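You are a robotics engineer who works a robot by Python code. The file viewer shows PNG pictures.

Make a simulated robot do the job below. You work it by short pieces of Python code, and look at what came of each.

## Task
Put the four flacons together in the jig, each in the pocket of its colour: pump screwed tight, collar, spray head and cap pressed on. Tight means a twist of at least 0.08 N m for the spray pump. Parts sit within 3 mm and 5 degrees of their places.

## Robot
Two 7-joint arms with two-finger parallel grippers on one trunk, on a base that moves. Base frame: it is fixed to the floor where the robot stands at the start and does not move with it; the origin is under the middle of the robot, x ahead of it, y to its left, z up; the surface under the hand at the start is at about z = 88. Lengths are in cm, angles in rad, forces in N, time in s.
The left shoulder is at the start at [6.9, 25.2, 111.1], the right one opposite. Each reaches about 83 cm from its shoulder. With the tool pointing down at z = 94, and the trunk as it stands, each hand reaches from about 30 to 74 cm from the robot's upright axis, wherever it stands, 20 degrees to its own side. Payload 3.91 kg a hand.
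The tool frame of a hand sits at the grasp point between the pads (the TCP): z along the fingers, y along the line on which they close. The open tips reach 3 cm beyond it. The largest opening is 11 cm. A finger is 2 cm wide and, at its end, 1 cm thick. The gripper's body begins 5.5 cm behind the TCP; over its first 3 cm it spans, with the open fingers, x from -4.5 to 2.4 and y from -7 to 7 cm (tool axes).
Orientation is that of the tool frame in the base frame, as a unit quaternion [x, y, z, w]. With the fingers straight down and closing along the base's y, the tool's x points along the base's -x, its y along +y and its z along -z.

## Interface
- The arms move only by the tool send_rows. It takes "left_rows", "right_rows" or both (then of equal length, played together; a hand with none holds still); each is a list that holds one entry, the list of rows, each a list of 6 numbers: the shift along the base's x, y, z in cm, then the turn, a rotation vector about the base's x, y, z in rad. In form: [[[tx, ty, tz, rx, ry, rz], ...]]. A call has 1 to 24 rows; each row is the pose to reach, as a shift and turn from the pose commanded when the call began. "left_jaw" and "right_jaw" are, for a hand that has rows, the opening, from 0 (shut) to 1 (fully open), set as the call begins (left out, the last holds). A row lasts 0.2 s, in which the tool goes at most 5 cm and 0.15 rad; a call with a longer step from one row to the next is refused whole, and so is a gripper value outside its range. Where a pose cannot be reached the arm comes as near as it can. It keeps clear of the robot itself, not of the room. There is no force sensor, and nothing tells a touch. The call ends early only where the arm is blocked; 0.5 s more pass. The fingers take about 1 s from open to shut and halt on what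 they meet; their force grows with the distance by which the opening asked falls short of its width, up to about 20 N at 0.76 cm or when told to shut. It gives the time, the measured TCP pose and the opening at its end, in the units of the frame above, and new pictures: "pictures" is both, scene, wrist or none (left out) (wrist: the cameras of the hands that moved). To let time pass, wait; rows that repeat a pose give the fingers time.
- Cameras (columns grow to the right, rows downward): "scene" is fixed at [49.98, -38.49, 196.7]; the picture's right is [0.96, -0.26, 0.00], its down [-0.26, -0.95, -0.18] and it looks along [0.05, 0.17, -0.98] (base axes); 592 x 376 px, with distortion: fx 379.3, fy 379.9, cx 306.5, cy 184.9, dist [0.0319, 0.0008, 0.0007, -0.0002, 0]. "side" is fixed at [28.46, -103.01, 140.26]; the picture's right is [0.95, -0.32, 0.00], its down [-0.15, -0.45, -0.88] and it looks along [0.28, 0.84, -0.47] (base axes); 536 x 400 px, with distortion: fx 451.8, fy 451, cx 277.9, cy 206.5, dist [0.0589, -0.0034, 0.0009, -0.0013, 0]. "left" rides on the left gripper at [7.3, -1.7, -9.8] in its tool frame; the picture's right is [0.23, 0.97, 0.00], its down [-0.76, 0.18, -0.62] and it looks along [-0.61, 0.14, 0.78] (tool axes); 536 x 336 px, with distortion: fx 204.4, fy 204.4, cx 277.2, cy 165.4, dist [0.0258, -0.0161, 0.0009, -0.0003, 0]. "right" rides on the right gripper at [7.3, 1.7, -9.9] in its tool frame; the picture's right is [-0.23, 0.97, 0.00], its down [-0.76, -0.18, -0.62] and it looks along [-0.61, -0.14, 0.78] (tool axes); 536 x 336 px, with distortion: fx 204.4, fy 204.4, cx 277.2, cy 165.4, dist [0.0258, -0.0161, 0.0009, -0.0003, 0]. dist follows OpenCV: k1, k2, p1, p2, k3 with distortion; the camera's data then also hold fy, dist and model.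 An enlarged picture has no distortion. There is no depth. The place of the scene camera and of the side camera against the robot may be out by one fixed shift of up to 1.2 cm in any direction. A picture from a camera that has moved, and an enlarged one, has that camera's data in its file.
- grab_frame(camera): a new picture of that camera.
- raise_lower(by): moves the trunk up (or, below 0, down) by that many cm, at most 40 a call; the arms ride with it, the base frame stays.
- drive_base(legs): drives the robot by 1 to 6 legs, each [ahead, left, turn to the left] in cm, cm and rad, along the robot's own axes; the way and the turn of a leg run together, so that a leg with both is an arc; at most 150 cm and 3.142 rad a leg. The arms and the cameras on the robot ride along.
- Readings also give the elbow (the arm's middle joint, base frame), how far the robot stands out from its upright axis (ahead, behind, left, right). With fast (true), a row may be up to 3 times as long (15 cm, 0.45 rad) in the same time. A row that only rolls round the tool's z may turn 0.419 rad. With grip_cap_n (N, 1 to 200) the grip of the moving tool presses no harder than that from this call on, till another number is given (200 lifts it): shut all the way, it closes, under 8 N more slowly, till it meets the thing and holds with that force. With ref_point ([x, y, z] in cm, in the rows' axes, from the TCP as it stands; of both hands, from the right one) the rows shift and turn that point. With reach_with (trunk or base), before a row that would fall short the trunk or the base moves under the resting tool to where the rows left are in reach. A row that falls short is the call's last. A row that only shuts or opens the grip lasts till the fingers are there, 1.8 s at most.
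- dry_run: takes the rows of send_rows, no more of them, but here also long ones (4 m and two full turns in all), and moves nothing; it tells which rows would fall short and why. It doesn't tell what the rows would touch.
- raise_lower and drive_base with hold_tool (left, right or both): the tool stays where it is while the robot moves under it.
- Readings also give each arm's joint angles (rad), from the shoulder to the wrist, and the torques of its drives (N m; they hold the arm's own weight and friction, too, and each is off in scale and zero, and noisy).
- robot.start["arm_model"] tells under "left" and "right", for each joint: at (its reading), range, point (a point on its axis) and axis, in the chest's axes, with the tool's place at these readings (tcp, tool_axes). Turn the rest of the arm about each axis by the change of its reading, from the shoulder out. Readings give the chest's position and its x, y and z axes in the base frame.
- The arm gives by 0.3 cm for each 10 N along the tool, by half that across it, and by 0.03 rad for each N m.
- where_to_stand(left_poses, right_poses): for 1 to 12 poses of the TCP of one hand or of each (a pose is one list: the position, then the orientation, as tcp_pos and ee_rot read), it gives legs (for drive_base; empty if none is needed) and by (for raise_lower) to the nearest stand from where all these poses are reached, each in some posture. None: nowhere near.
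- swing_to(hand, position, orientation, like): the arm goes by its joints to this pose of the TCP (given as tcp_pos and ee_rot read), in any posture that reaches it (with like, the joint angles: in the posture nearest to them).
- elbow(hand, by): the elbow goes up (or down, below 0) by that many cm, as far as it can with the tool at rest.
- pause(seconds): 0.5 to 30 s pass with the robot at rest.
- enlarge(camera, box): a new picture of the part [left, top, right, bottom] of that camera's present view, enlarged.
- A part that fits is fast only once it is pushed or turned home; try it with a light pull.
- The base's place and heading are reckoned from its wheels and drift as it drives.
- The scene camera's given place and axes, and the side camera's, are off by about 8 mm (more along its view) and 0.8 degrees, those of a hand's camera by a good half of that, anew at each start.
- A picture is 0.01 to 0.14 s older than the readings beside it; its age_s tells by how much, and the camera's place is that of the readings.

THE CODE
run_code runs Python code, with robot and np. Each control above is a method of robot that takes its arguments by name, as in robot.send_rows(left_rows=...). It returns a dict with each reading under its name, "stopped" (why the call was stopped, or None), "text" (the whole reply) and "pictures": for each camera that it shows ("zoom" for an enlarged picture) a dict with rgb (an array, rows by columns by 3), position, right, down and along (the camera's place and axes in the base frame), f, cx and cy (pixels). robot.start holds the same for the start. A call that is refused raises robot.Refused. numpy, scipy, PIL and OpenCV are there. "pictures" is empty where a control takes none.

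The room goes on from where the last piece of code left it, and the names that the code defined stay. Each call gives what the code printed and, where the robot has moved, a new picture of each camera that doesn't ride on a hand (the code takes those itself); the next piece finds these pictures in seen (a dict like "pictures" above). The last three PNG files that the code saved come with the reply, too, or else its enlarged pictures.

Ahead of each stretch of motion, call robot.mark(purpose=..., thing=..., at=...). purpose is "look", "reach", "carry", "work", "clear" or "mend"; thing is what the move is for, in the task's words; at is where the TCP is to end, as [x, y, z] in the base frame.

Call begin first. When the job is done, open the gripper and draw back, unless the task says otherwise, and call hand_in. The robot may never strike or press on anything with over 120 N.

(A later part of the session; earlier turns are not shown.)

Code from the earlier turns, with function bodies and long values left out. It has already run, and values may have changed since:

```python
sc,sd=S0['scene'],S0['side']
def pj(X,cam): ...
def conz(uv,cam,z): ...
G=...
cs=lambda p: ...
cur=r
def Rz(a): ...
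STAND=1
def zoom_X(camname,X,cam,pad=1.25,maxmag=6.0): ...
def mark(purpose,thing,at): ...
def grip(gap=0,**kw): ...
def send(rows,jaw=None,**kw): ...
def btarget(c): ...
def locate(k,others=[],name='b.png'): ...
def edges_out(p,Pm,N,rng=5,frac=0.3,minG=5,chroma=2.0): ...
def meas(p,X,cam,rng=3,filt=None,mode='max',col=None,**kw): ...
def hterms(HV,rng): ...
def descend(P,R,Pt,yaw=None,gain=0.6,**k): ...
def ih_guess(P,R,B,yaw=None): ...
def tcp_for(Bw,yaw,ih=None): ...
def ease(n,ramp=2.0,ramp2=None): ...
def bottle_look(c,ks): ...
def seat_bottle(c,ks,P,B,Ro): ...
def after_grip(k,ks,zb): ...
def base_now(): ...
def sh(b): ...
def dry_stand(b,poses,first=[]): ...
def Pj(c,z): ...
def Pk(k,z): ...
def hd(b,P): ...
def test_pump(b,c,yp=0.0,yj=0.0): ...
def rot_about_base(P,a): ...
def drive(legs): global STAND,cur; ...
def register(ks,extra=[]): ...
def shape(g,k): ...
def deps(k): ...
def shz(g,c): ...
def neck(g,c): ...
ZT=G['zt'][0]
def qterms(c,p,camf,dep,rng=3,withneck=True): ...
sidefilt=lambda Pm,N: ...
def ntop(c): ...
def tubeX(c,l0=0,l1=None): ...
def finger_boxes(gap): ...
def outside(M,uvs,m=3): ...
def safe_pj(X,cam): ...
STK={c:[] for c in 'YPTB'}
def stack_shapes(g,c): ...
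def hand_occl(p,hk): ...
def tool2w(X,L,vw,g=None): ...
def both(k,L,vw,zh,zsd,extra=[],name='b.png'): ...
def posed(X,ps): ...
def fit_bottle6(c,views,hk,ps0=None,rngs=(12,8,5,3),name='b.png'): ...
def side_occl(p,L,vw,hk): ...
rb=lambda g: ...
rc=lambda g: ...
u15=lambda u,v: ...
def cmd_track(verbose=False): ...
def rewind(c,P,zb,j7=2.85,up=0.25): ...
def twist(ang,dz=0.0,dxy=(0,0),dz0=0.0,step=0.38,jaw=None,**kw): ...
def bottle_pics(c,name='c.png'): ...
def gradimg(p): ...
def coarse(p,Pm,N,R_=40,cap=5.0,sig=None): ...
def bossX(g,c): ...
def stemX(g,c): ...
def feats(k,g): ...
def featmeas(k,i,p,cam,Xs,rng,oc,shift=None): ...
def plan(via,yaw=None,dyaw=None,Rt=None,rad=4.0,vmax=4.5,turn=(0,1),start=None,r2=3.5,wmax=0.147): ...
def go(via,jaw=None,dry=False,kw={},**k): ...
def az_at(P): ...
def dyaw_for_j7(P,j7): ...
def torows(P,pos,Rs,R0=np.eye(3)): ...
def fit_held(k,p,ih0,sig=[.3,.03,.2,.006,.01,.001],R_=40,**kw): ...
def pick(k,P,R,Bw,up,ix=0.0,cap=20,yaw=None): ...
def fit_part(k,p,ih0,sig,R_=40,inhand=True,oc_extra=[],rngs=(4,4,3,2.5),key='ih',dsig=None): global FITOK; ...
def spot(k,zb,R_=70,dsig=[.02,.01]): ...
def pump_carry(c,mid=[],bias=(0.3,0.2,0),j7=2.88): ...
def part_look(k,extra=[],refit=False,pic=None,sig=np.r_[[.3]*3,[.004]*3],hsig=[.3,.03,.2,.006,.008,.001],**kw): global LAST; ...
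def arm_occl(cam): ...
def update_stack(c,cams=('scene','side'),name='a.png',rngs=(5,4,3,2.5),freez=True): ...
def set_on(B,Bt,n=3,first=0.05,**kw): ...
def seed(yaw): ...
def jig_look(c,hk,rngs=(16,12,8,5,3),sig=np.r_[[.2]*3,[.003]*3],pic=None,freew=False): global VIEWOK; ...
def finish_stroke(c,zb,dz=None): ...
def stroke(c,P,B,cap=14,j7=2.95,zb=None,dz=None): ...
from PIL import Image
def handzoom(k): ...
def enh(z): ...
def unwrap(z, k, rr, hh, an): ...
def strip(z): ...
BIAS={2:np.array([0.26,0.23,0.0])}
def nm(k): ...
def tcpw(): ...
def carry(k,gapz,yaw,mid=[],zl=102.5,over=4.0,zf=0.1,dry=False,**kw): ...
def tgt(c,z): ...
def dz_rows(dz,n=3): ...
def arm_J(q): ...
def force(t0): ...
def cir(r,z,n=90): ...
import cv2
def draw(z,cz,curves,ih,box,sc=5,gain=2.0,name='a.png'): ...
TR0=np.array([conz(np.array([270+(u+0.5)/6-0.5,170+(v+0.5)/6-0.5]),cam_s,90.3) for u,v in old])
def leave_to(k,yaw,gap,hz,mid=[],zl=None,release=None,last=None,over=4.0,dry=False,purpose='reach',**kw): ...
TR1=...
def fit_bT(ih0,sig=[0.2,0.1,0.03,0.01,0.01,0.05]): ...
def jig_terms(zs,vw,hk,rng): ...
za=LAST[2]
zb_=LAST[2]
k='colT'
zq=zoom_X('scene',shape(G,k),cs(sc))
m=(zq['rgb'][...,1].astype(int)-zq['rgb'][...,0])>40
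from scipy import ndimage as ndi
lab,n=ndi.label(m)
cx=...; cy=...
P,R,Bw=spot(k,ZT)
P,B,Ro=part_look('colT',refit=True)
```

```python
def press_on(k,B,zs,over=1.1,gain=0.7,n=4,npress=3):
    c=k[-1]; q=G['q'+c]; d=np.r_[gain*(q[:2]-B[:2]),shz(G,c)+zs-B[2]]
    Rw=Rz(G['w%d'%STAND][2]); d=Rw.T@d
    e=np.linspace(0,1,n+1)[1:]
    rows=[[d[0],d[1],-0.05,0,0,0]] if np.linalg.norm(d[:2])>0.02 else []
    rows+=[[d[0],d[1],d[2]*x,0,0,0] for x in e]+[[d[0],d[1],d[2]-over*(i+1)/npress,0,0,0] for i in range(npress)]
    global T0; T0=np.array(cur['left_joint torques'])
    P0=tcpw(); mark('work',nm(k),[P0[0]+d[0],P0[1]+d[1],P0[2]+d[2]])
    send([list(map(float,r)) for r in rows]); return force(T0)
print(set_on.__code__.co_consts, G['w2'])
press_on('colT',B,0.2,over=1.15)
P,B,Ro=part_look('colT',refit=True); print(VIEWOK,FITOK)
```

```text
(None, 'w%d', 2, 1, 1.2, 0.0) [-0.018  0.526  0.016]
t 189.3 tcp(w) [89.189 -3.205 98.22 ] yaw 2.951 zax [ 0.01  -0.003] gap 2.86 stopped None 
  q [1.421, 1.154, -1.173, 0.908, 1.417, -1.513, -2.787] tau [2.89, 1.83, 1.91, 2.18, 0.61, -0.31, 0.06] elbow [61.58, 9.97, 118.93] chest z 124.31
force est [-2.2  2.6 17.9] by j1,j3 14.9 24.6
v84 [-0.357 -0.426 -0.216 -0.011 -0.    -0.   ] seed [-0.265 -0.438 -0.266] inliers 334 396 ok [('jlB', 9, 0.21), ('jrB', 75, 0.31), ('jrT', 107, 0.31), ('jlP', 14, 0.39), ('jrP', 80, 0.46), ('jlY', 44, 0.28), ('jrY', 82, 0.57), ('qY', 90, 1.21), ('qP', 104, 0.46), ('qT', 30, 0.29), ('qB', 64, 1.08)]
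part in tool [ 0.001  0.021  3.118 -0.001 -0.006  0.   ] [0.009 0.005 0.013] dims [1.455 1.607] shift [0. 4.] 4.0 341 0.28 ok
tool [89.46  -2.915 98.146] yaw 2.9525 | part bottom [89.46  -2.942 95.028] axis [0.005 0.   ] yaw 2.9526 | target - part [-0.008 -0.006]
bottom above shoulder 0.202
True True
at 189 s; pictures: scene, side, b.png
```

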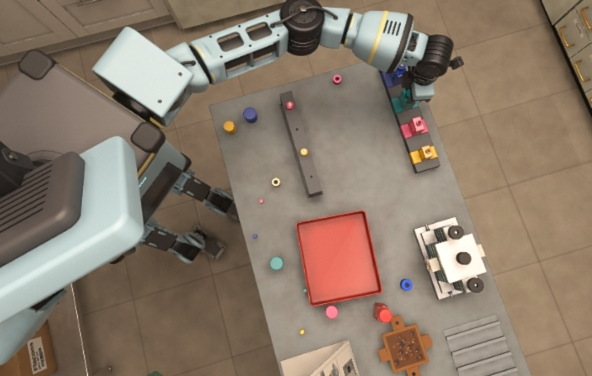

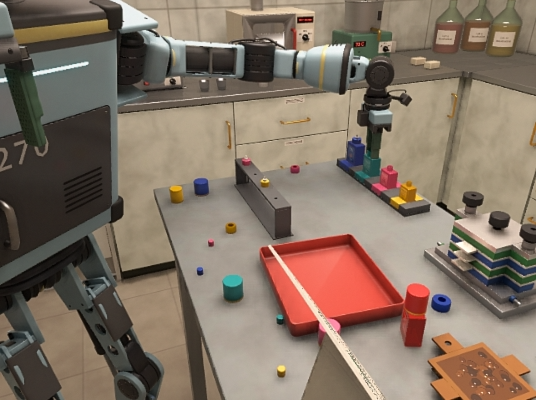

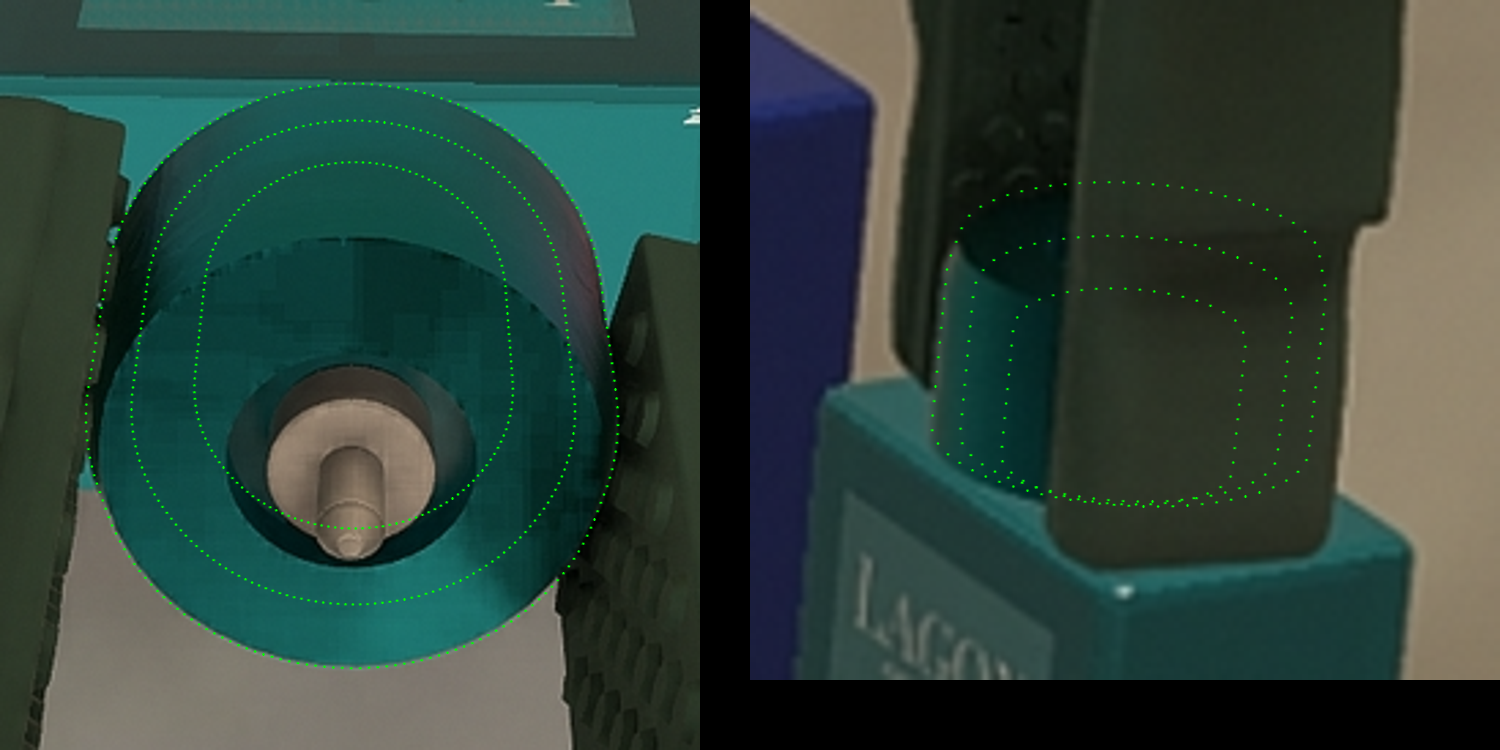

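```python
send(dz_rows(1.4,3)); force(T0)
P,B,Ro=part_look('colT',refit=True); print(VIEWOK,FITOK)
```

```text
t 190.3 tcp(w) [89.178 -3.145 98.66 ] yaw 2.949 zax [ 0.004 -0.   ] gap 2.83 stopped None 
  q [1.429, 1.162, -1.168, 0.925, 1.415, -1.529, -2.78] tau [10.45, 4.63, 8.34, 2.06, 0.02, -0.26, -0.03] elbow [61.62, 9.95, 119.2] chest z 124.22
force est [ 1.1  0.8 -0.2] by j1,j3 -0.6 1.9
v85 [-0.213 -0.468 -0.156 -0.009  0.001 -0.001] seed [-0.271 -0.437 -0.263] inliers 354 398 ok [('jlB', 8, 0.23), ('jrB', 75, 0.32), ('jrT', 106, 0.36), ('jlP', 14, 0.16), ('jrP', 80, 0.47), ('jlY', 45, 0.21), ('jrY', 80, 0.57), ('qY', 77, 0.99), ('qP', 104, 0.46), ('qT', 26, 0.85), ('qB', 66, 1.06)]
part in tool [0.003 0.02  3.12  0.    0.002 0.   ] [0.009 0.005 0.013] dims [1.455 1.607] shift [0. 0.] 4.0 328 0.26 ok
tool [89.437 -2.9   98.543] yaw 2.9516 | part bottom [89.426 -2.926 95.424] axis [0.002 0.002] yaw 2.9516 | target - part [ 0.026 -0.022]
bottom above shoulder 0.598
True True
at 190 s; pictures: scene, side, b.png
```

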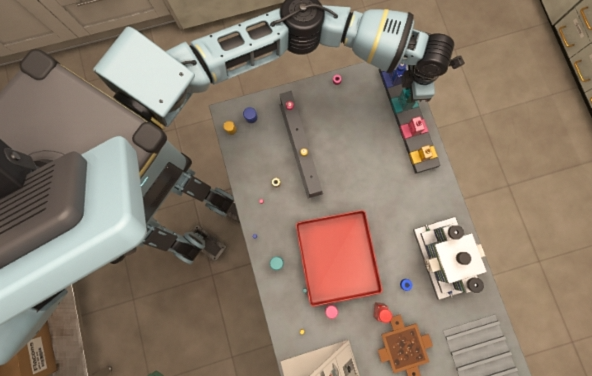

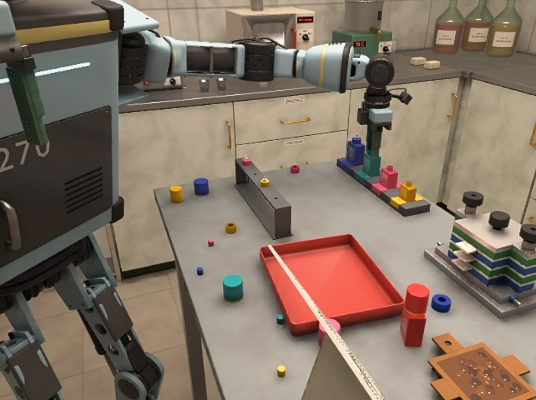

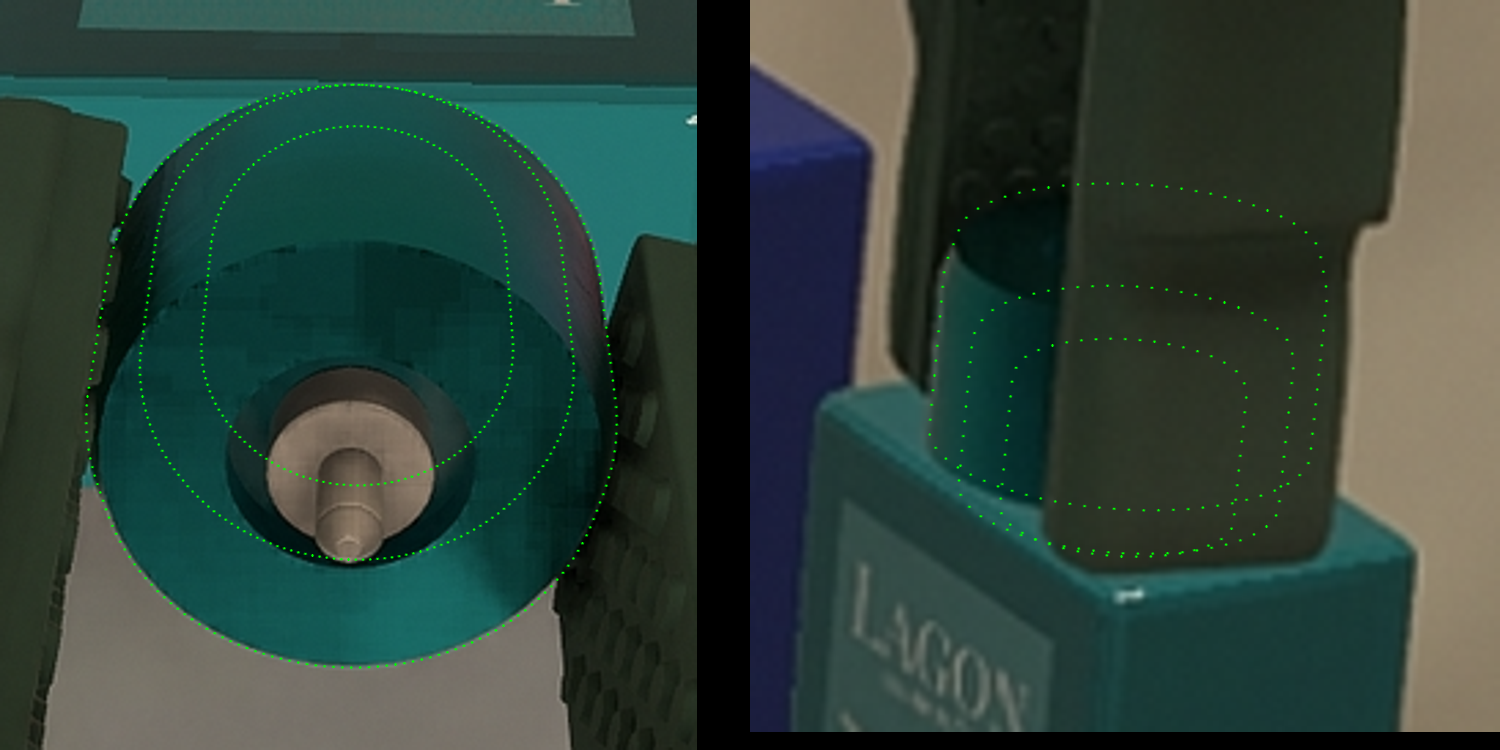

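```python
send(dz_rows(-0.45,2))
STK['T'].append(('colT',0.17))
P0=tcpw()
mark('clear','teal collar',[P0[0],P0[1],103.5]); grip(4.2); assert cur['left_finger_gap']>3.8
g1=(TR1[0]+TR1[1])/2; g0=(TR0[0]+TR0[1])/2
a1=np.arctan2(*(TR1[1]-TR1[0]+TR1[2]-TR1[3])[[1,0]]); a0=np.arctan2(*(TR0[1]-TR0[0]+TR0[2]-TR0[3])[[1,0]])
print(g1,g0,a1,a0)
H=np.array([g1[0]-0.1,g1[1]-0.25,91.8])
via=[[P0[0],P0[1],104.0],[H[0]+3,H[1]+2.5,102],[H[0],H[1],98.0],list(H)]
go(via,yaw=np.pi+a1,dry=True)
mark('mend','red tray',list(H))
go(via,yaw=np.pi+a1,jaw=4.2)
Lh=robot.grab_frame(camera='left')['pictures']['left']
Image.fromarray(Lh['rgb']).resize((1072,672),Image.LANCZOS).save('c.png')
update_stack('T')
```

```text
t 191.2 tcp(w) [89.079 -3.207 98.16 ] yaw 2.951 zax [0.004 0.002] gap 2.83 stopped None 
  q [1.424, 1.157, -1.168, 0.92, 1.414, -1.525, -2.779] tau [10.53, 3.81, 8.2, 2.51, 0.31, 0.07, 0.02] elbow [61.65, 9.9, 118.71] chest z 124.23
t 191.7 tcp(w) [89.09  -3.247 98.31 ] yaw 2.949 zax [0.006 0.001] gap 4.2 stopped None 
  q [1.424, 1.155, -1.168, 0.92, 1.412, -1.525, -2.779] tau [10.0, 5.29, 8.72, 1.54, 0.02, -0.04, 0.0] elbow [61.65, 9.9, 118.71] chest z 124.23
[ 59.355 -30.241  90.3  ] [ 66.2   -26.343  90.3  ] -0.05812137597724819 0.05292522660105581
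15 rows: every row is in reach
t 195.0 tcp(w) [ 59.393 -30.485  91.75 ] yaw 3.083 zax [-0.    -0.002] gap 4.2 stopped None 
  q [1.321, 0.822, -1.312, 1.765, 1.237, -1.532, -1.475] tau [11.48, 2.57, 10.1, 2.64, -0.11, 0.01, 0.16] elbow [61.46, -0.23, 113.04] chest z 124.09
T flacon - pocket [ 0.017 -0.026 -0.005] top part colT [0.01  0.01  0.125] [0.01  0.012 0.015]
at 195 s; pictures: scene, side, c.png, a.png
```

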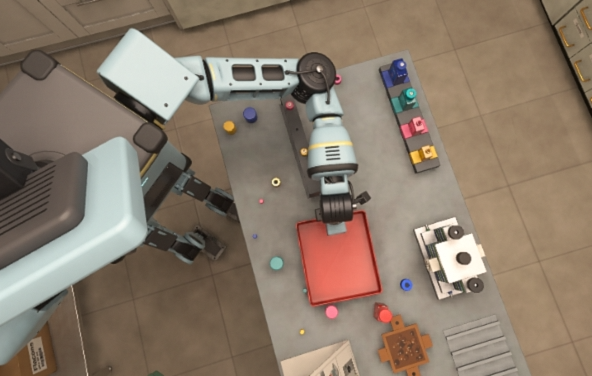

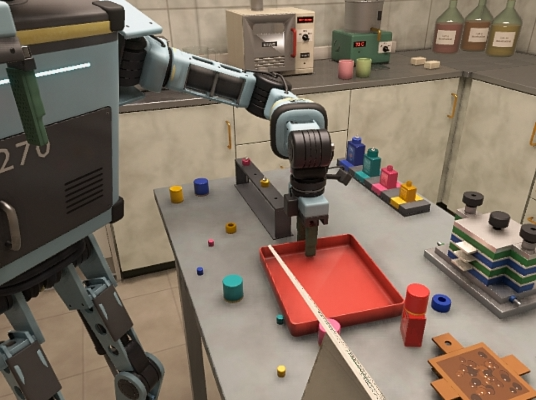

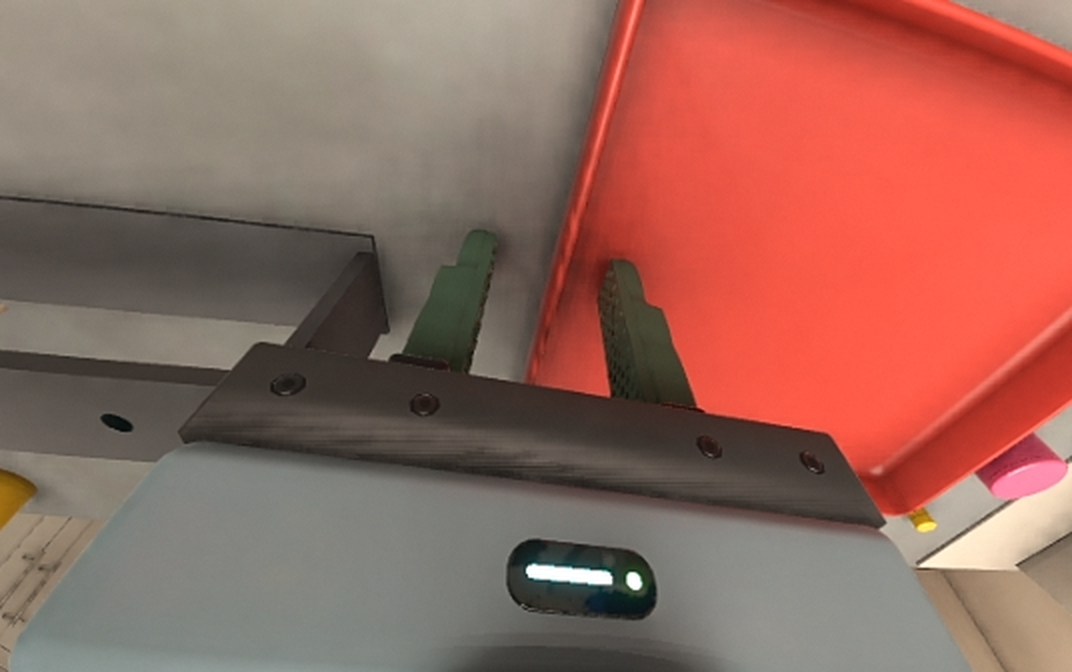

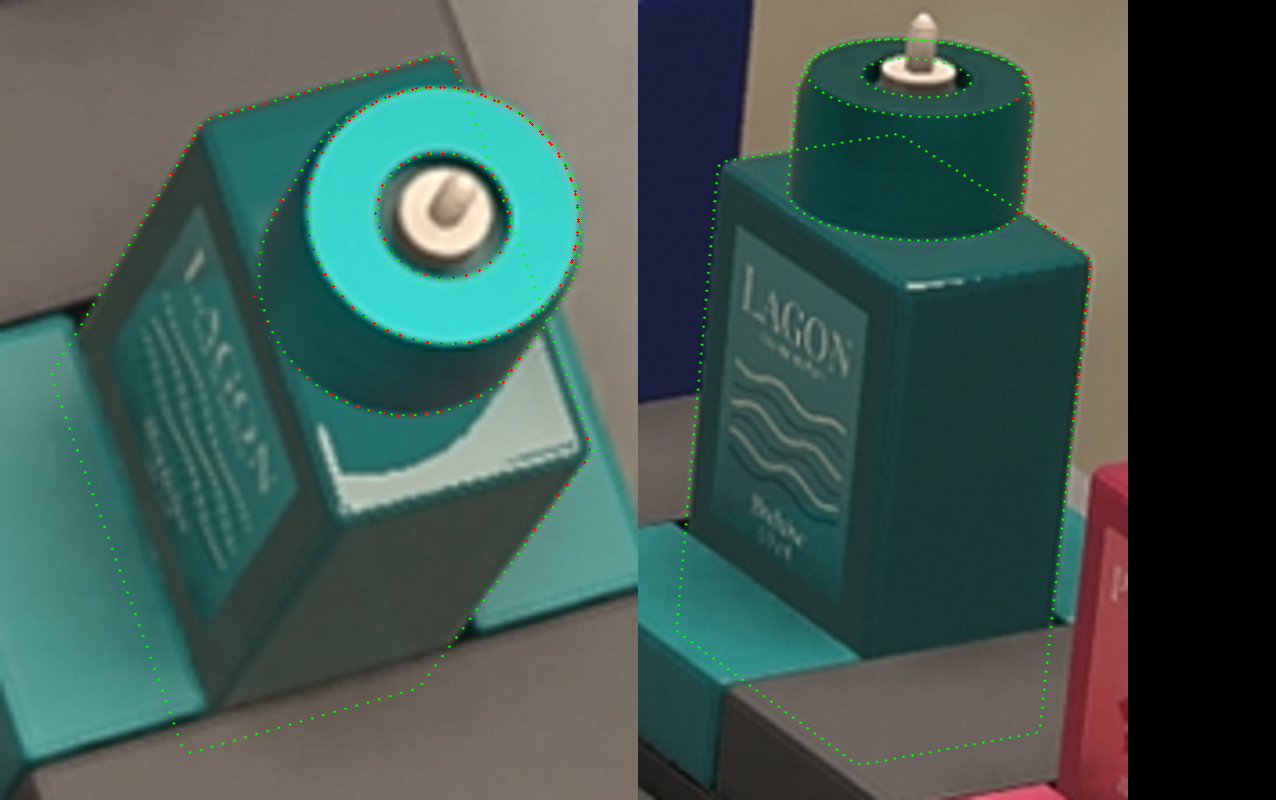

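```python
grip(0,grip_cap_n=12); print(cur['left_finger_gap'])
P0=tcpw(); d=g0-g1
mark('mend','red tray',list(P0+d))
go([list(P0+[3.0,2.3,0.03]),list(P0+d+[0,0,0.03])],yaw=np.pi+a0,vmax=1.3,rad=3.0)
zs3=robot.enlarge(camera='scene',box=[270,170,430,310])['pictures']['zoom']
im=zs3['rgb'].copy()
im=cv2.resize(im,None,fx=2,fy=2,interpolation=cv2.INTER_CUBIC)
for u,v in pj(TR0,cs(zs3)): cv2.circle(im,(int(2*u+0.5),int(2*v+0.5)),4,(0,255,0),-1)
Image.fromarray(im).save('a.png')
```

```text
t 196.8 tcp(w) [ 59.393 -30.485  91.77 ] yaw 3.083 zax [-0.    -0.002] gap 0.25 stopped None 
  q [1.321, 0.822, -1.312, 1.765, 1.237, -1.532, -1.475] tau [11.33, 2.18, 9.89, 2.72, -0.1, -0.16, 0.06] elbow [61.46, -0.23, 113.04] chest z 124.09
0.25
t 199.0 tcp(w) [ 66.282 -26.557  91.81 ] yaw -3.086 zax [-0.002 -0.   ] gap 0.25 stopped None 
  q [1.33, 0.934, -1.297, 1.655, 1.288, -1.484, -1.576] tau [11.45, 3.25, 10.17, 1.83, -0.01, 0.0, 0.07] elbow [61.84, 3.45, 114.39] chest z 124.06
at 199 s; pictures: scene, side, a.png
```

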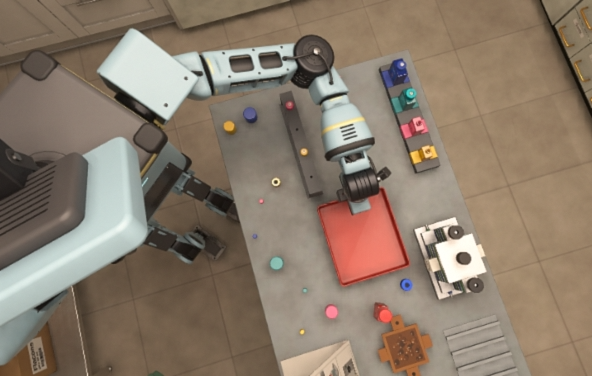

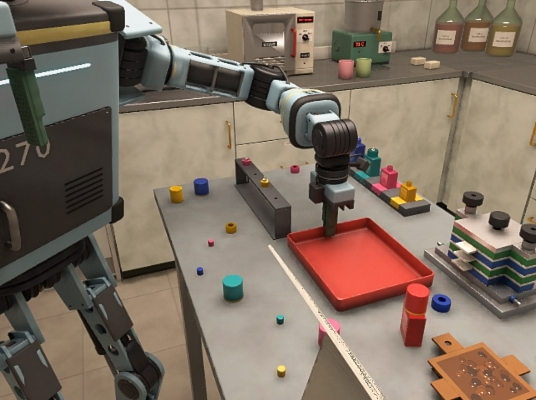

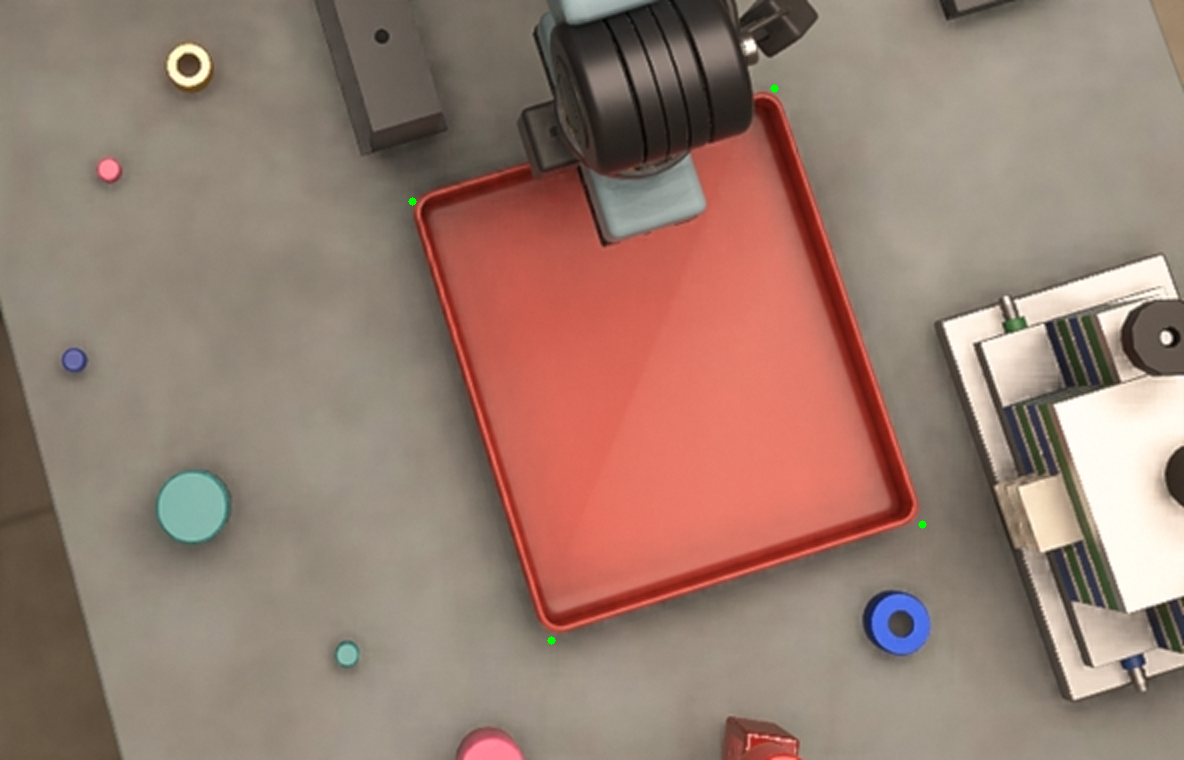

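```python
k='hT'
G['hT']=conz(np.array([(347+0.5)/2-0.5,(654+0.5)/2-0.5]),cs(zs3),88.89)[:2]; print(G['hT'],G['dhT'],G['dhP'],G['dhB'],G['dhY'])
P0=tcpw()
mark('clear','red tray',[P0[0],P0[1],97]); grip(3.0,grip_cap_n=20); assert cur['left_finger_gap']>2.5
leave_to(k,2.6,3.0,94.0,zl=97.5,over=3.5,dry=True)
leave_to(k,2.6,3.0,94.0,zl=97.5,over=3.5)
P,R,Bw=spot(k,ZT)
```

```text
[ 47.432 -48.371] [0.604 1.206] [0.597 1.219] [0.598 1.202] [0.593 1.213]
t 199.6 tcp(w) [ 66.292 -26.557  91.81 ] yaw -3.086 zax [-0.002 -0.   ] gap 2.97 stopped None 
  q [1.33, 0.934, -1.297, 1.655, 1.288, -1.484, -1.576] tau [11.82, 3.8, 10.25, 2.23, -0.09, -0.04, 0.0] elbow [61.84, 3.45, 114.39] chest z 124.06
11 rows: every row is in reach
t 202.3 tcp(w) [ 47.252 -48.408  94.14 ] yaw 2.598 zax [0.001 0.004] gap 2.97 stopped None 
  q [1.477, 0.23, -1.41, 1.347, 1.244, -1.585, -1.778] tau [14.17, -0.83, 9.61, 2.56, -0.14, 0.04, 0.0] elbow [54.38, -18.96, 113.45] chest z 124.11
part in tool [0.166 0.037 6.337 0.003 0.001 0.   ] [0.031 0.007 0.068] dims [0.604 1.206] shift [ 5. 14.] 4.7 103 0.08 ok
seen at [ 47.199 -48.37   87.682] expected [ 47.432 -48.371  87.684] tool [ 47.07  -48.272  94.02 ]
at 202 s; pictures: scene, side, b.png
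```

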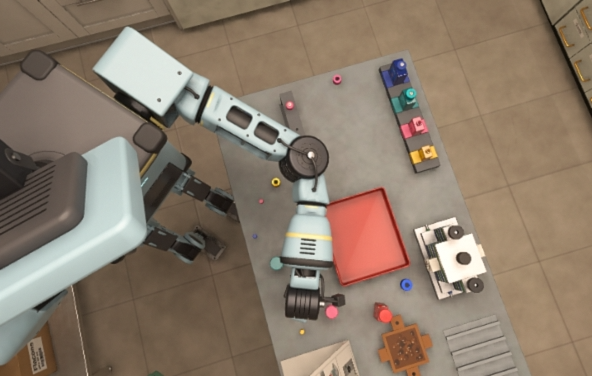

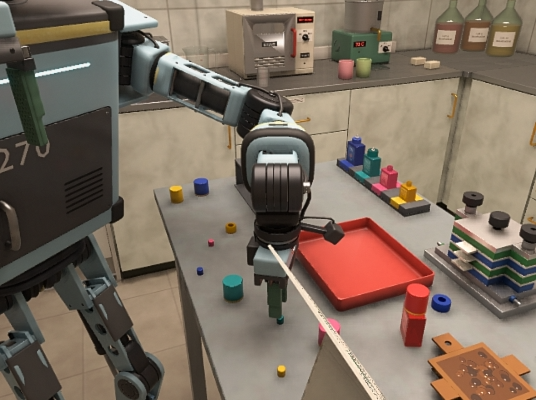

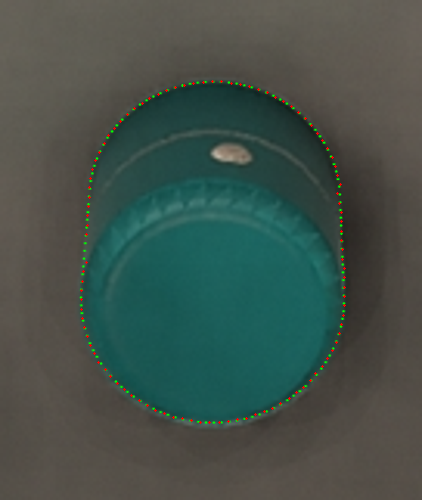

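```python
assert FITOK
pick(k,P,R,Bw,0.25,ix=0.0,cap=20); assert FITOK and cur['left_finger_gap']>0.8
carry(k,2.56+0.5,2.95,over=4.5,zl=99,mid=[[64,-30,104]],dry=True)
carry(k,2.56+0.5,2.95,over=4.5,zl=99,mid=[[64,-30,104]])
def stem_w(c):
    q=G['q'+c]; z0=shz(G,c)+0.14
    return [X+np.r_[q[0],q[1],z0] for X in (bossX(G,c),stemX(G,c))]
P,B,Ro=part_look(k,refit=True); print(VIEWOK,FITOK)
```

```text
t 203.2 tcp(w) [ 47.283 -48.477  90.93 ] yaw 2.598 zax [0.001 0.002] gap 2.95 stopped None 
  q [1.433, 0.22, -1.428, 1.304, 1.21, -1.532, -1.801] tau [11.36, -1.09, 7.3, 2.99, 0.25, 0.05, 0.04] elbow [54.0, -18.91, 112.3] chest z 124.26
t 203.8 tcp(w) [ 47.293 -48.477  90.93 ] yaw 2.600 zax [0.001 0.002] gap 1.17 stopped None 
  q [1.433, 0.222, -1.428, 1.304, 1.211, -1.532, -1.803] tau [11.61, -1.74, 6.75, 2.77, -0.01, 0.18, 0.05] elbow [54.0, -18.91, 112.3] chest z 124.25
part in tool [-0.052  0.04   3.414 -0.001 -0.003 -0.   ] [0.02  0.006 0.04 ] dims [0.604 1.206] shift [ 0. -2.] 4.4 46 0.07 ok
[[ 47.29 -48.48  99.  ]
 [ 64.   -30.   104.  ]
 [ 89.15  -3.15 105.88]
 [ 89.15  -3.15 101.38]]
19 rows: every row is in reach
[[ 47.29 -48.48  99.  ]
 [ 64.   -30.   104.  ]
 [ 89.15  -3.15 105.88]
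 [ 89.15  -3.15 101.38]]
t 207.9 tcp(w) [ 89.165  -2.925 101.38 ] yaw 2.943 zax [-0.004  0.   ] gap 1.16 stopped None 
  q [1.501, 1.169, -1.173, 0.925, 1.407, -1.599, -2.794] tau [10.11, 4.49, 8.36, 2.41, 0.02, 0.06, 0.07] elbow [61.95, 9.55, 119.95] chest z 124.13
v88 [-0.311 -0.392 -0.314 -0.009  0.    -0.002] seed [-0.27  -0.438 -0.257] inliers 386 386 ok [('jlB', 8, 0.39), ('jrB', 73, 0.38), ('jrT', 95, 0.24), ('jlP', 40, 0.08), ('jrP', 76, 0.35), ('jlY', 48, 0.32), ('jrY', 82, 0.54), ('qY', 89, 1.21), ('qP', 104, 0.46), ('qT', 69, 0.4), ('qB', 78, 1.01)]
part in tool [-0.019  0.033  3.348  0.    -0.002 -0.   ] [0.023 0.008 0.046] dims [0.604 1.206] shift [1. 0.] 4.4 34 0.06 ok
tool [ 89.571  -2.758 101.353] yaw 2.9439 | part bottom [89.506 -2.784 98.005] axis [ 0.014 -0.001] yaw 2.9439 | target - part [-0.083 -0.176]
bottom above shoulder 3.179
True True
at 208 s; pictures: scene, side, c.png, b.png
```

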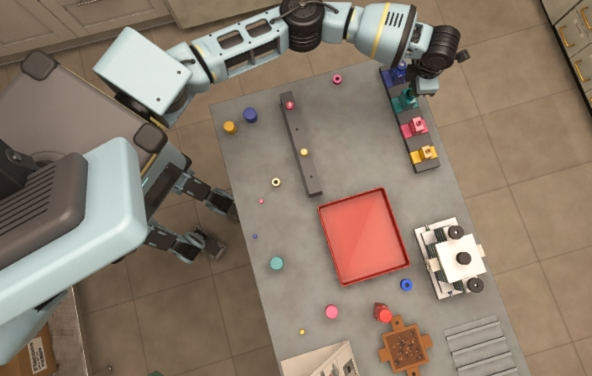

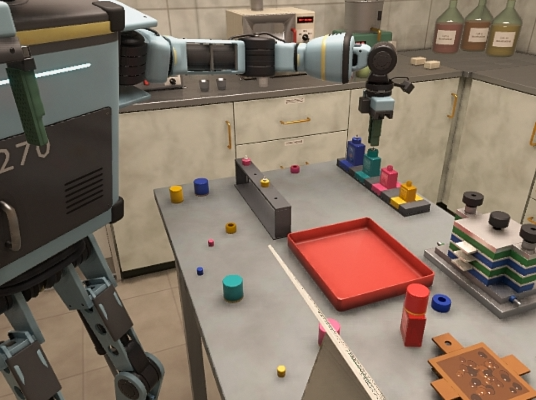

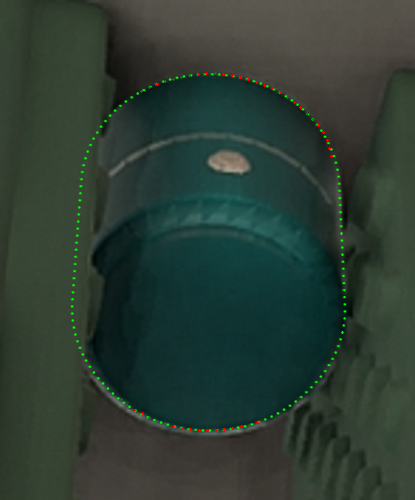

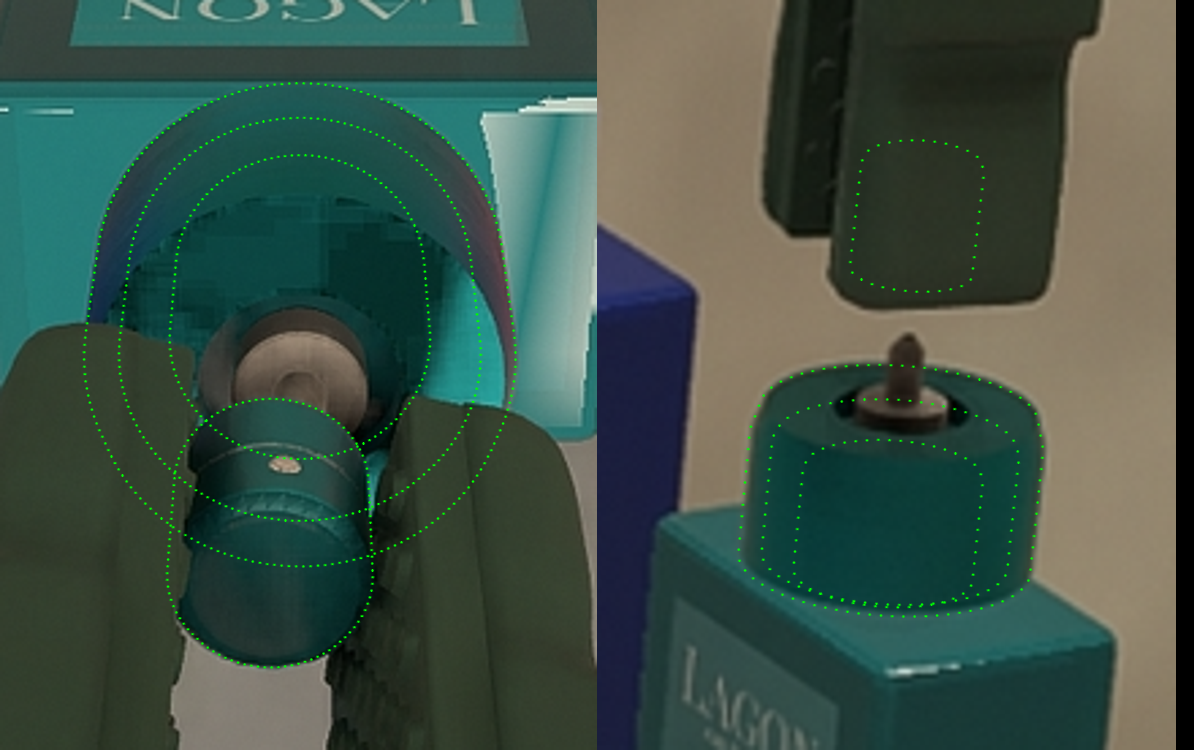

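```python
def align(k,B,z,gain=0.7,n=2):
    c=k[-1]; q=G['q'+c]; d=np.r_[gain*(q[:2]-B[:2]),shz(G,c)+z-B[2]]
    d=Rz(G['w%d'%STAND][2]).T@d
    send([[float(d[0]),float(d[1]),float(d[2]*x),0,0,0] for x in np.linspace(0,1,n+1)[1:]])
G['ih'][:3]=[-0.035,0.036,3.38]
align(k,B,2.8,gain=0.75)
P,B,Ro=part_look(k,refit=True); print(VIEWOK,FITOK)
```

```text
t 208.6 tcp(w) [ 89.288  -3.143 100.82 ] yaw 2.943 zax [-0.004  0.   ] gap 1.16 stopped None 
  q [1.489, 1.166, -1.173, 0.925, 1.41, -1.587, -2.791] tau [9.87, 4.15, 7.68, 1.92, 0.03, 0.0, 0.12] elbow [61.98, 9.8, 120.0] chest z 124.13
v89 [-0.28  -0.518 -0.277 -0.007 -0.001 -0.001] seed [-0.272 -0.436 -0.26 ] inliers 339 390 ok [('jlB', 8, 0.24), ('jrB', 74, 0.31), ('jrT', 102, 0.22), ('jlP', 17, 0.2), ('jrP', 77, 0.39), ('jlY', 48, 0.66), ('jrY', 81, 0.67), ('qY', 83, 1.08), ('qP', 86, 0.5), ('qT', 79, 0.73), ('qB', 80, 0.9)]
part in tool [-0.018  0.034  3.349 -0.    -0.002 -0.   ] [0.023 0.008 0.045] dims [0.604 1.206] shift [1. 0.] 4.6 36 0.07 ok
tool [ 89.551  -2.926 100.813] yaw 2.9438 | part bottom [89.487 -2.953 97.465] axis [ 0.014 -0.002] yaw 2.9438 | target - part [-0.063 -0.007]
bottom above shoulder 2.639
True True
at 209 s; pictures: scene, side, b.png
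```

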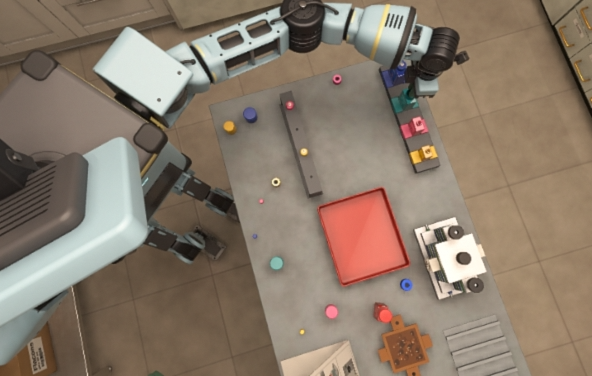

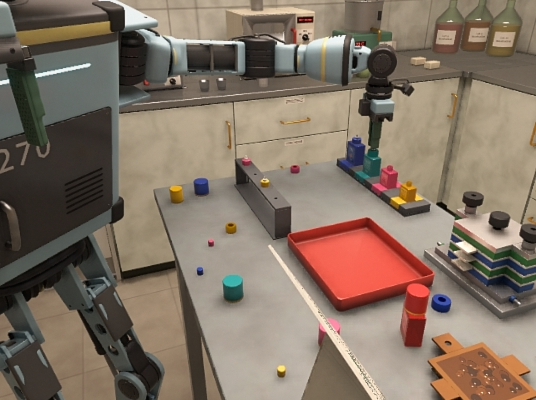

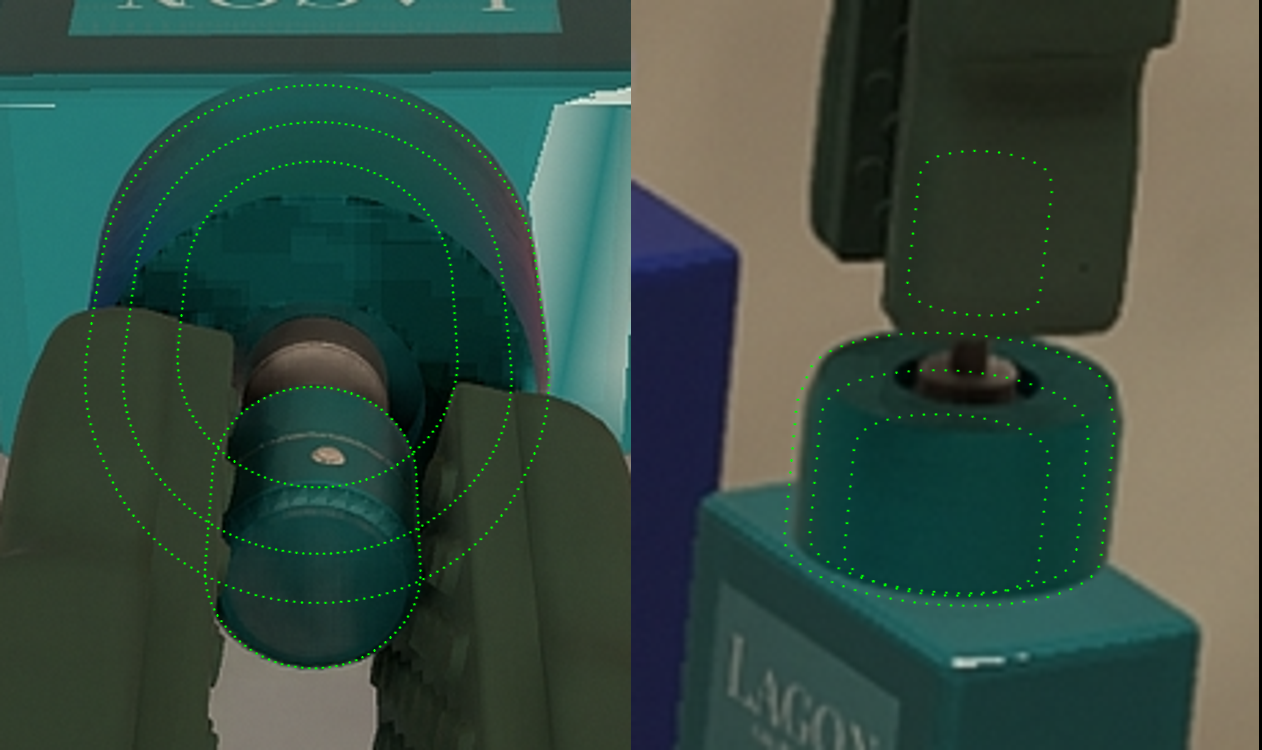

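```python
press_on(k,B,1.97,over=0.85,gain=0.7,n=3,npress=3)
P,B,Ro=part_look(k,refit=True); print(VIEWOK,FITOK)
```

```text
t 210.4 tcp(w) [89.129 -3.156 99.88 ] yaw 2.943 zax [ 0.002 -0.002] gap 1.17 stopped None 
  q [1.464, 1.164, -1.169, 0.922, 1.412, -1.562, -2.793] tau [5.74, 3.05, 3.82, 1.81, 0.22, -0.03, 0.07] elbow [61.84, 9.93, 119.53] chest z 124.13
force est [-1.7  0.5 10.1] by j1,j3 8.5 13.6
v90 [-0.241 -0.499 -0.254 -0.009 -0.001  0.001] seed [-0.273 -0.44  -0.26 ] inliers 354 391 ok [('jlB', 9, 0.27), ('jrB', 75, 0.32), ('jrT', 100, 0.3), ('jlP', 14, 0.17), ('jrP', 78, 0.29), ('jlY', 47, 0.3), ('jrY', 82, 0.56), ('qY', 89, 1.09), ('qP', 103, 0.39), ('qT', 72, 0.49), ('qB', 68, 0.95)]
part in tool [-0.037  0.04   3.246 -0.    -0.002 -0.   ] [0.022 0.007 0.043] dims [0.604 1.206] shift [1. 5.] 4.2 37 0.14 ok
tool [89.48  -2.921 99.891] yaw 2.9448 | part bottom [89.411 -2.96  96.645] axis [0.01  0.002] yaw 2.9448 | target - part [ 0.012 -0.   ]
bottom above shoulder 1.82
True True
at 210 s; pictures: scene, side, b.png
```

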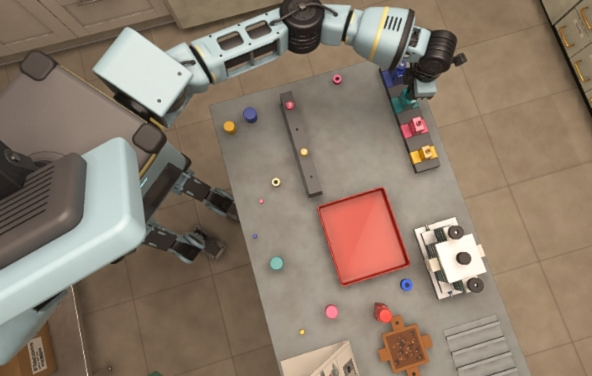

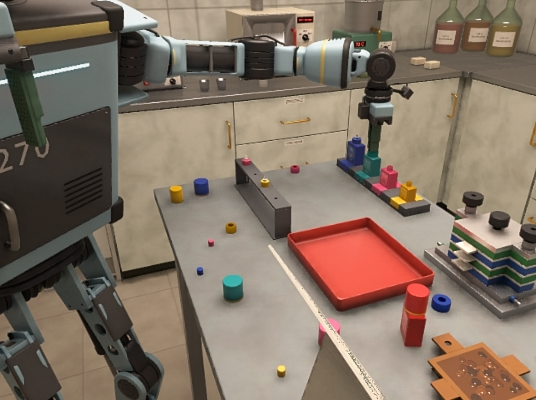

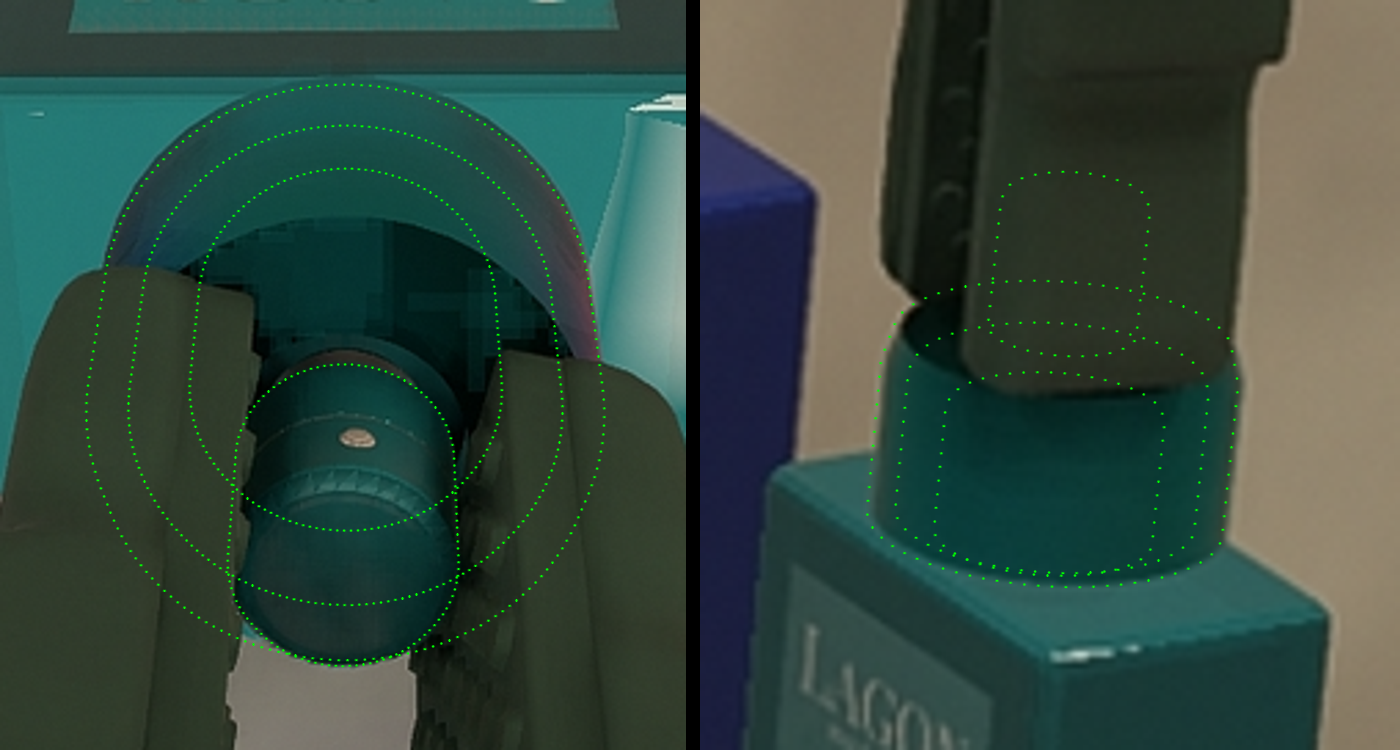

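```python
send(dz_rows(0.95,3)); force(T0)
P,B,Ro=part_look(k,refit=True); print(VIEWOK,FITOK)
```

```text
t 211.4 tcp(w) [ 89.039  -3.197 100.27 ] yaw 2.943 zax [-0.004  0.   ] gap 1.13 stopped None 
  q [1.471, 1.168, -1.166, 0.929, 1.41, -1.576, -2.789] tau [10.13, 4.86, 8.35, 2.17, -0.05, -0.03, 0.15] elbow [62.04, 10.07, 119.77] chest z 124.04
force est [ 0.8 -0.3 -1.4] by j1,j3 -0.5 -2.4
v91 [-0.235 -0.466 -0.193 -0.01   0.    -0.002] seed [-0.271 -0.442 -0.26 ] inliers 349 390 ok [('jlB', 9, 0.17), ('jrB', 75, 0.45), ('jrT', 102, 0.28), ('jlP', 14, 0.37), ('jrP', 78, 0.4), ('jlY', 47, 0.36), ('jrY', 82, 0.64), ('qY', 87, 1.07), ('qP', 103, 0.53), ('qT', 43, 0.31), ('qB', 71, 1.08)]
part in tool [-0.028  0.038  3.212  0.    -0.002 -0.   ] [0.022 0.008 0.043] dims [0.604 1.206] shift [0. 1.] 4.0 33 0.09 ok
tool [ 89.467  -2.921 100.219] yaw 2.9437 | part bottom [89.39  -2.953 97.008] axis [ 0.015 -0.   ] yaw 2.9437 | target - part [ 0.033 -0.007]
bottom above shoulder 2.182
True True
at 211 s; pictures: scene, side, b.png
```

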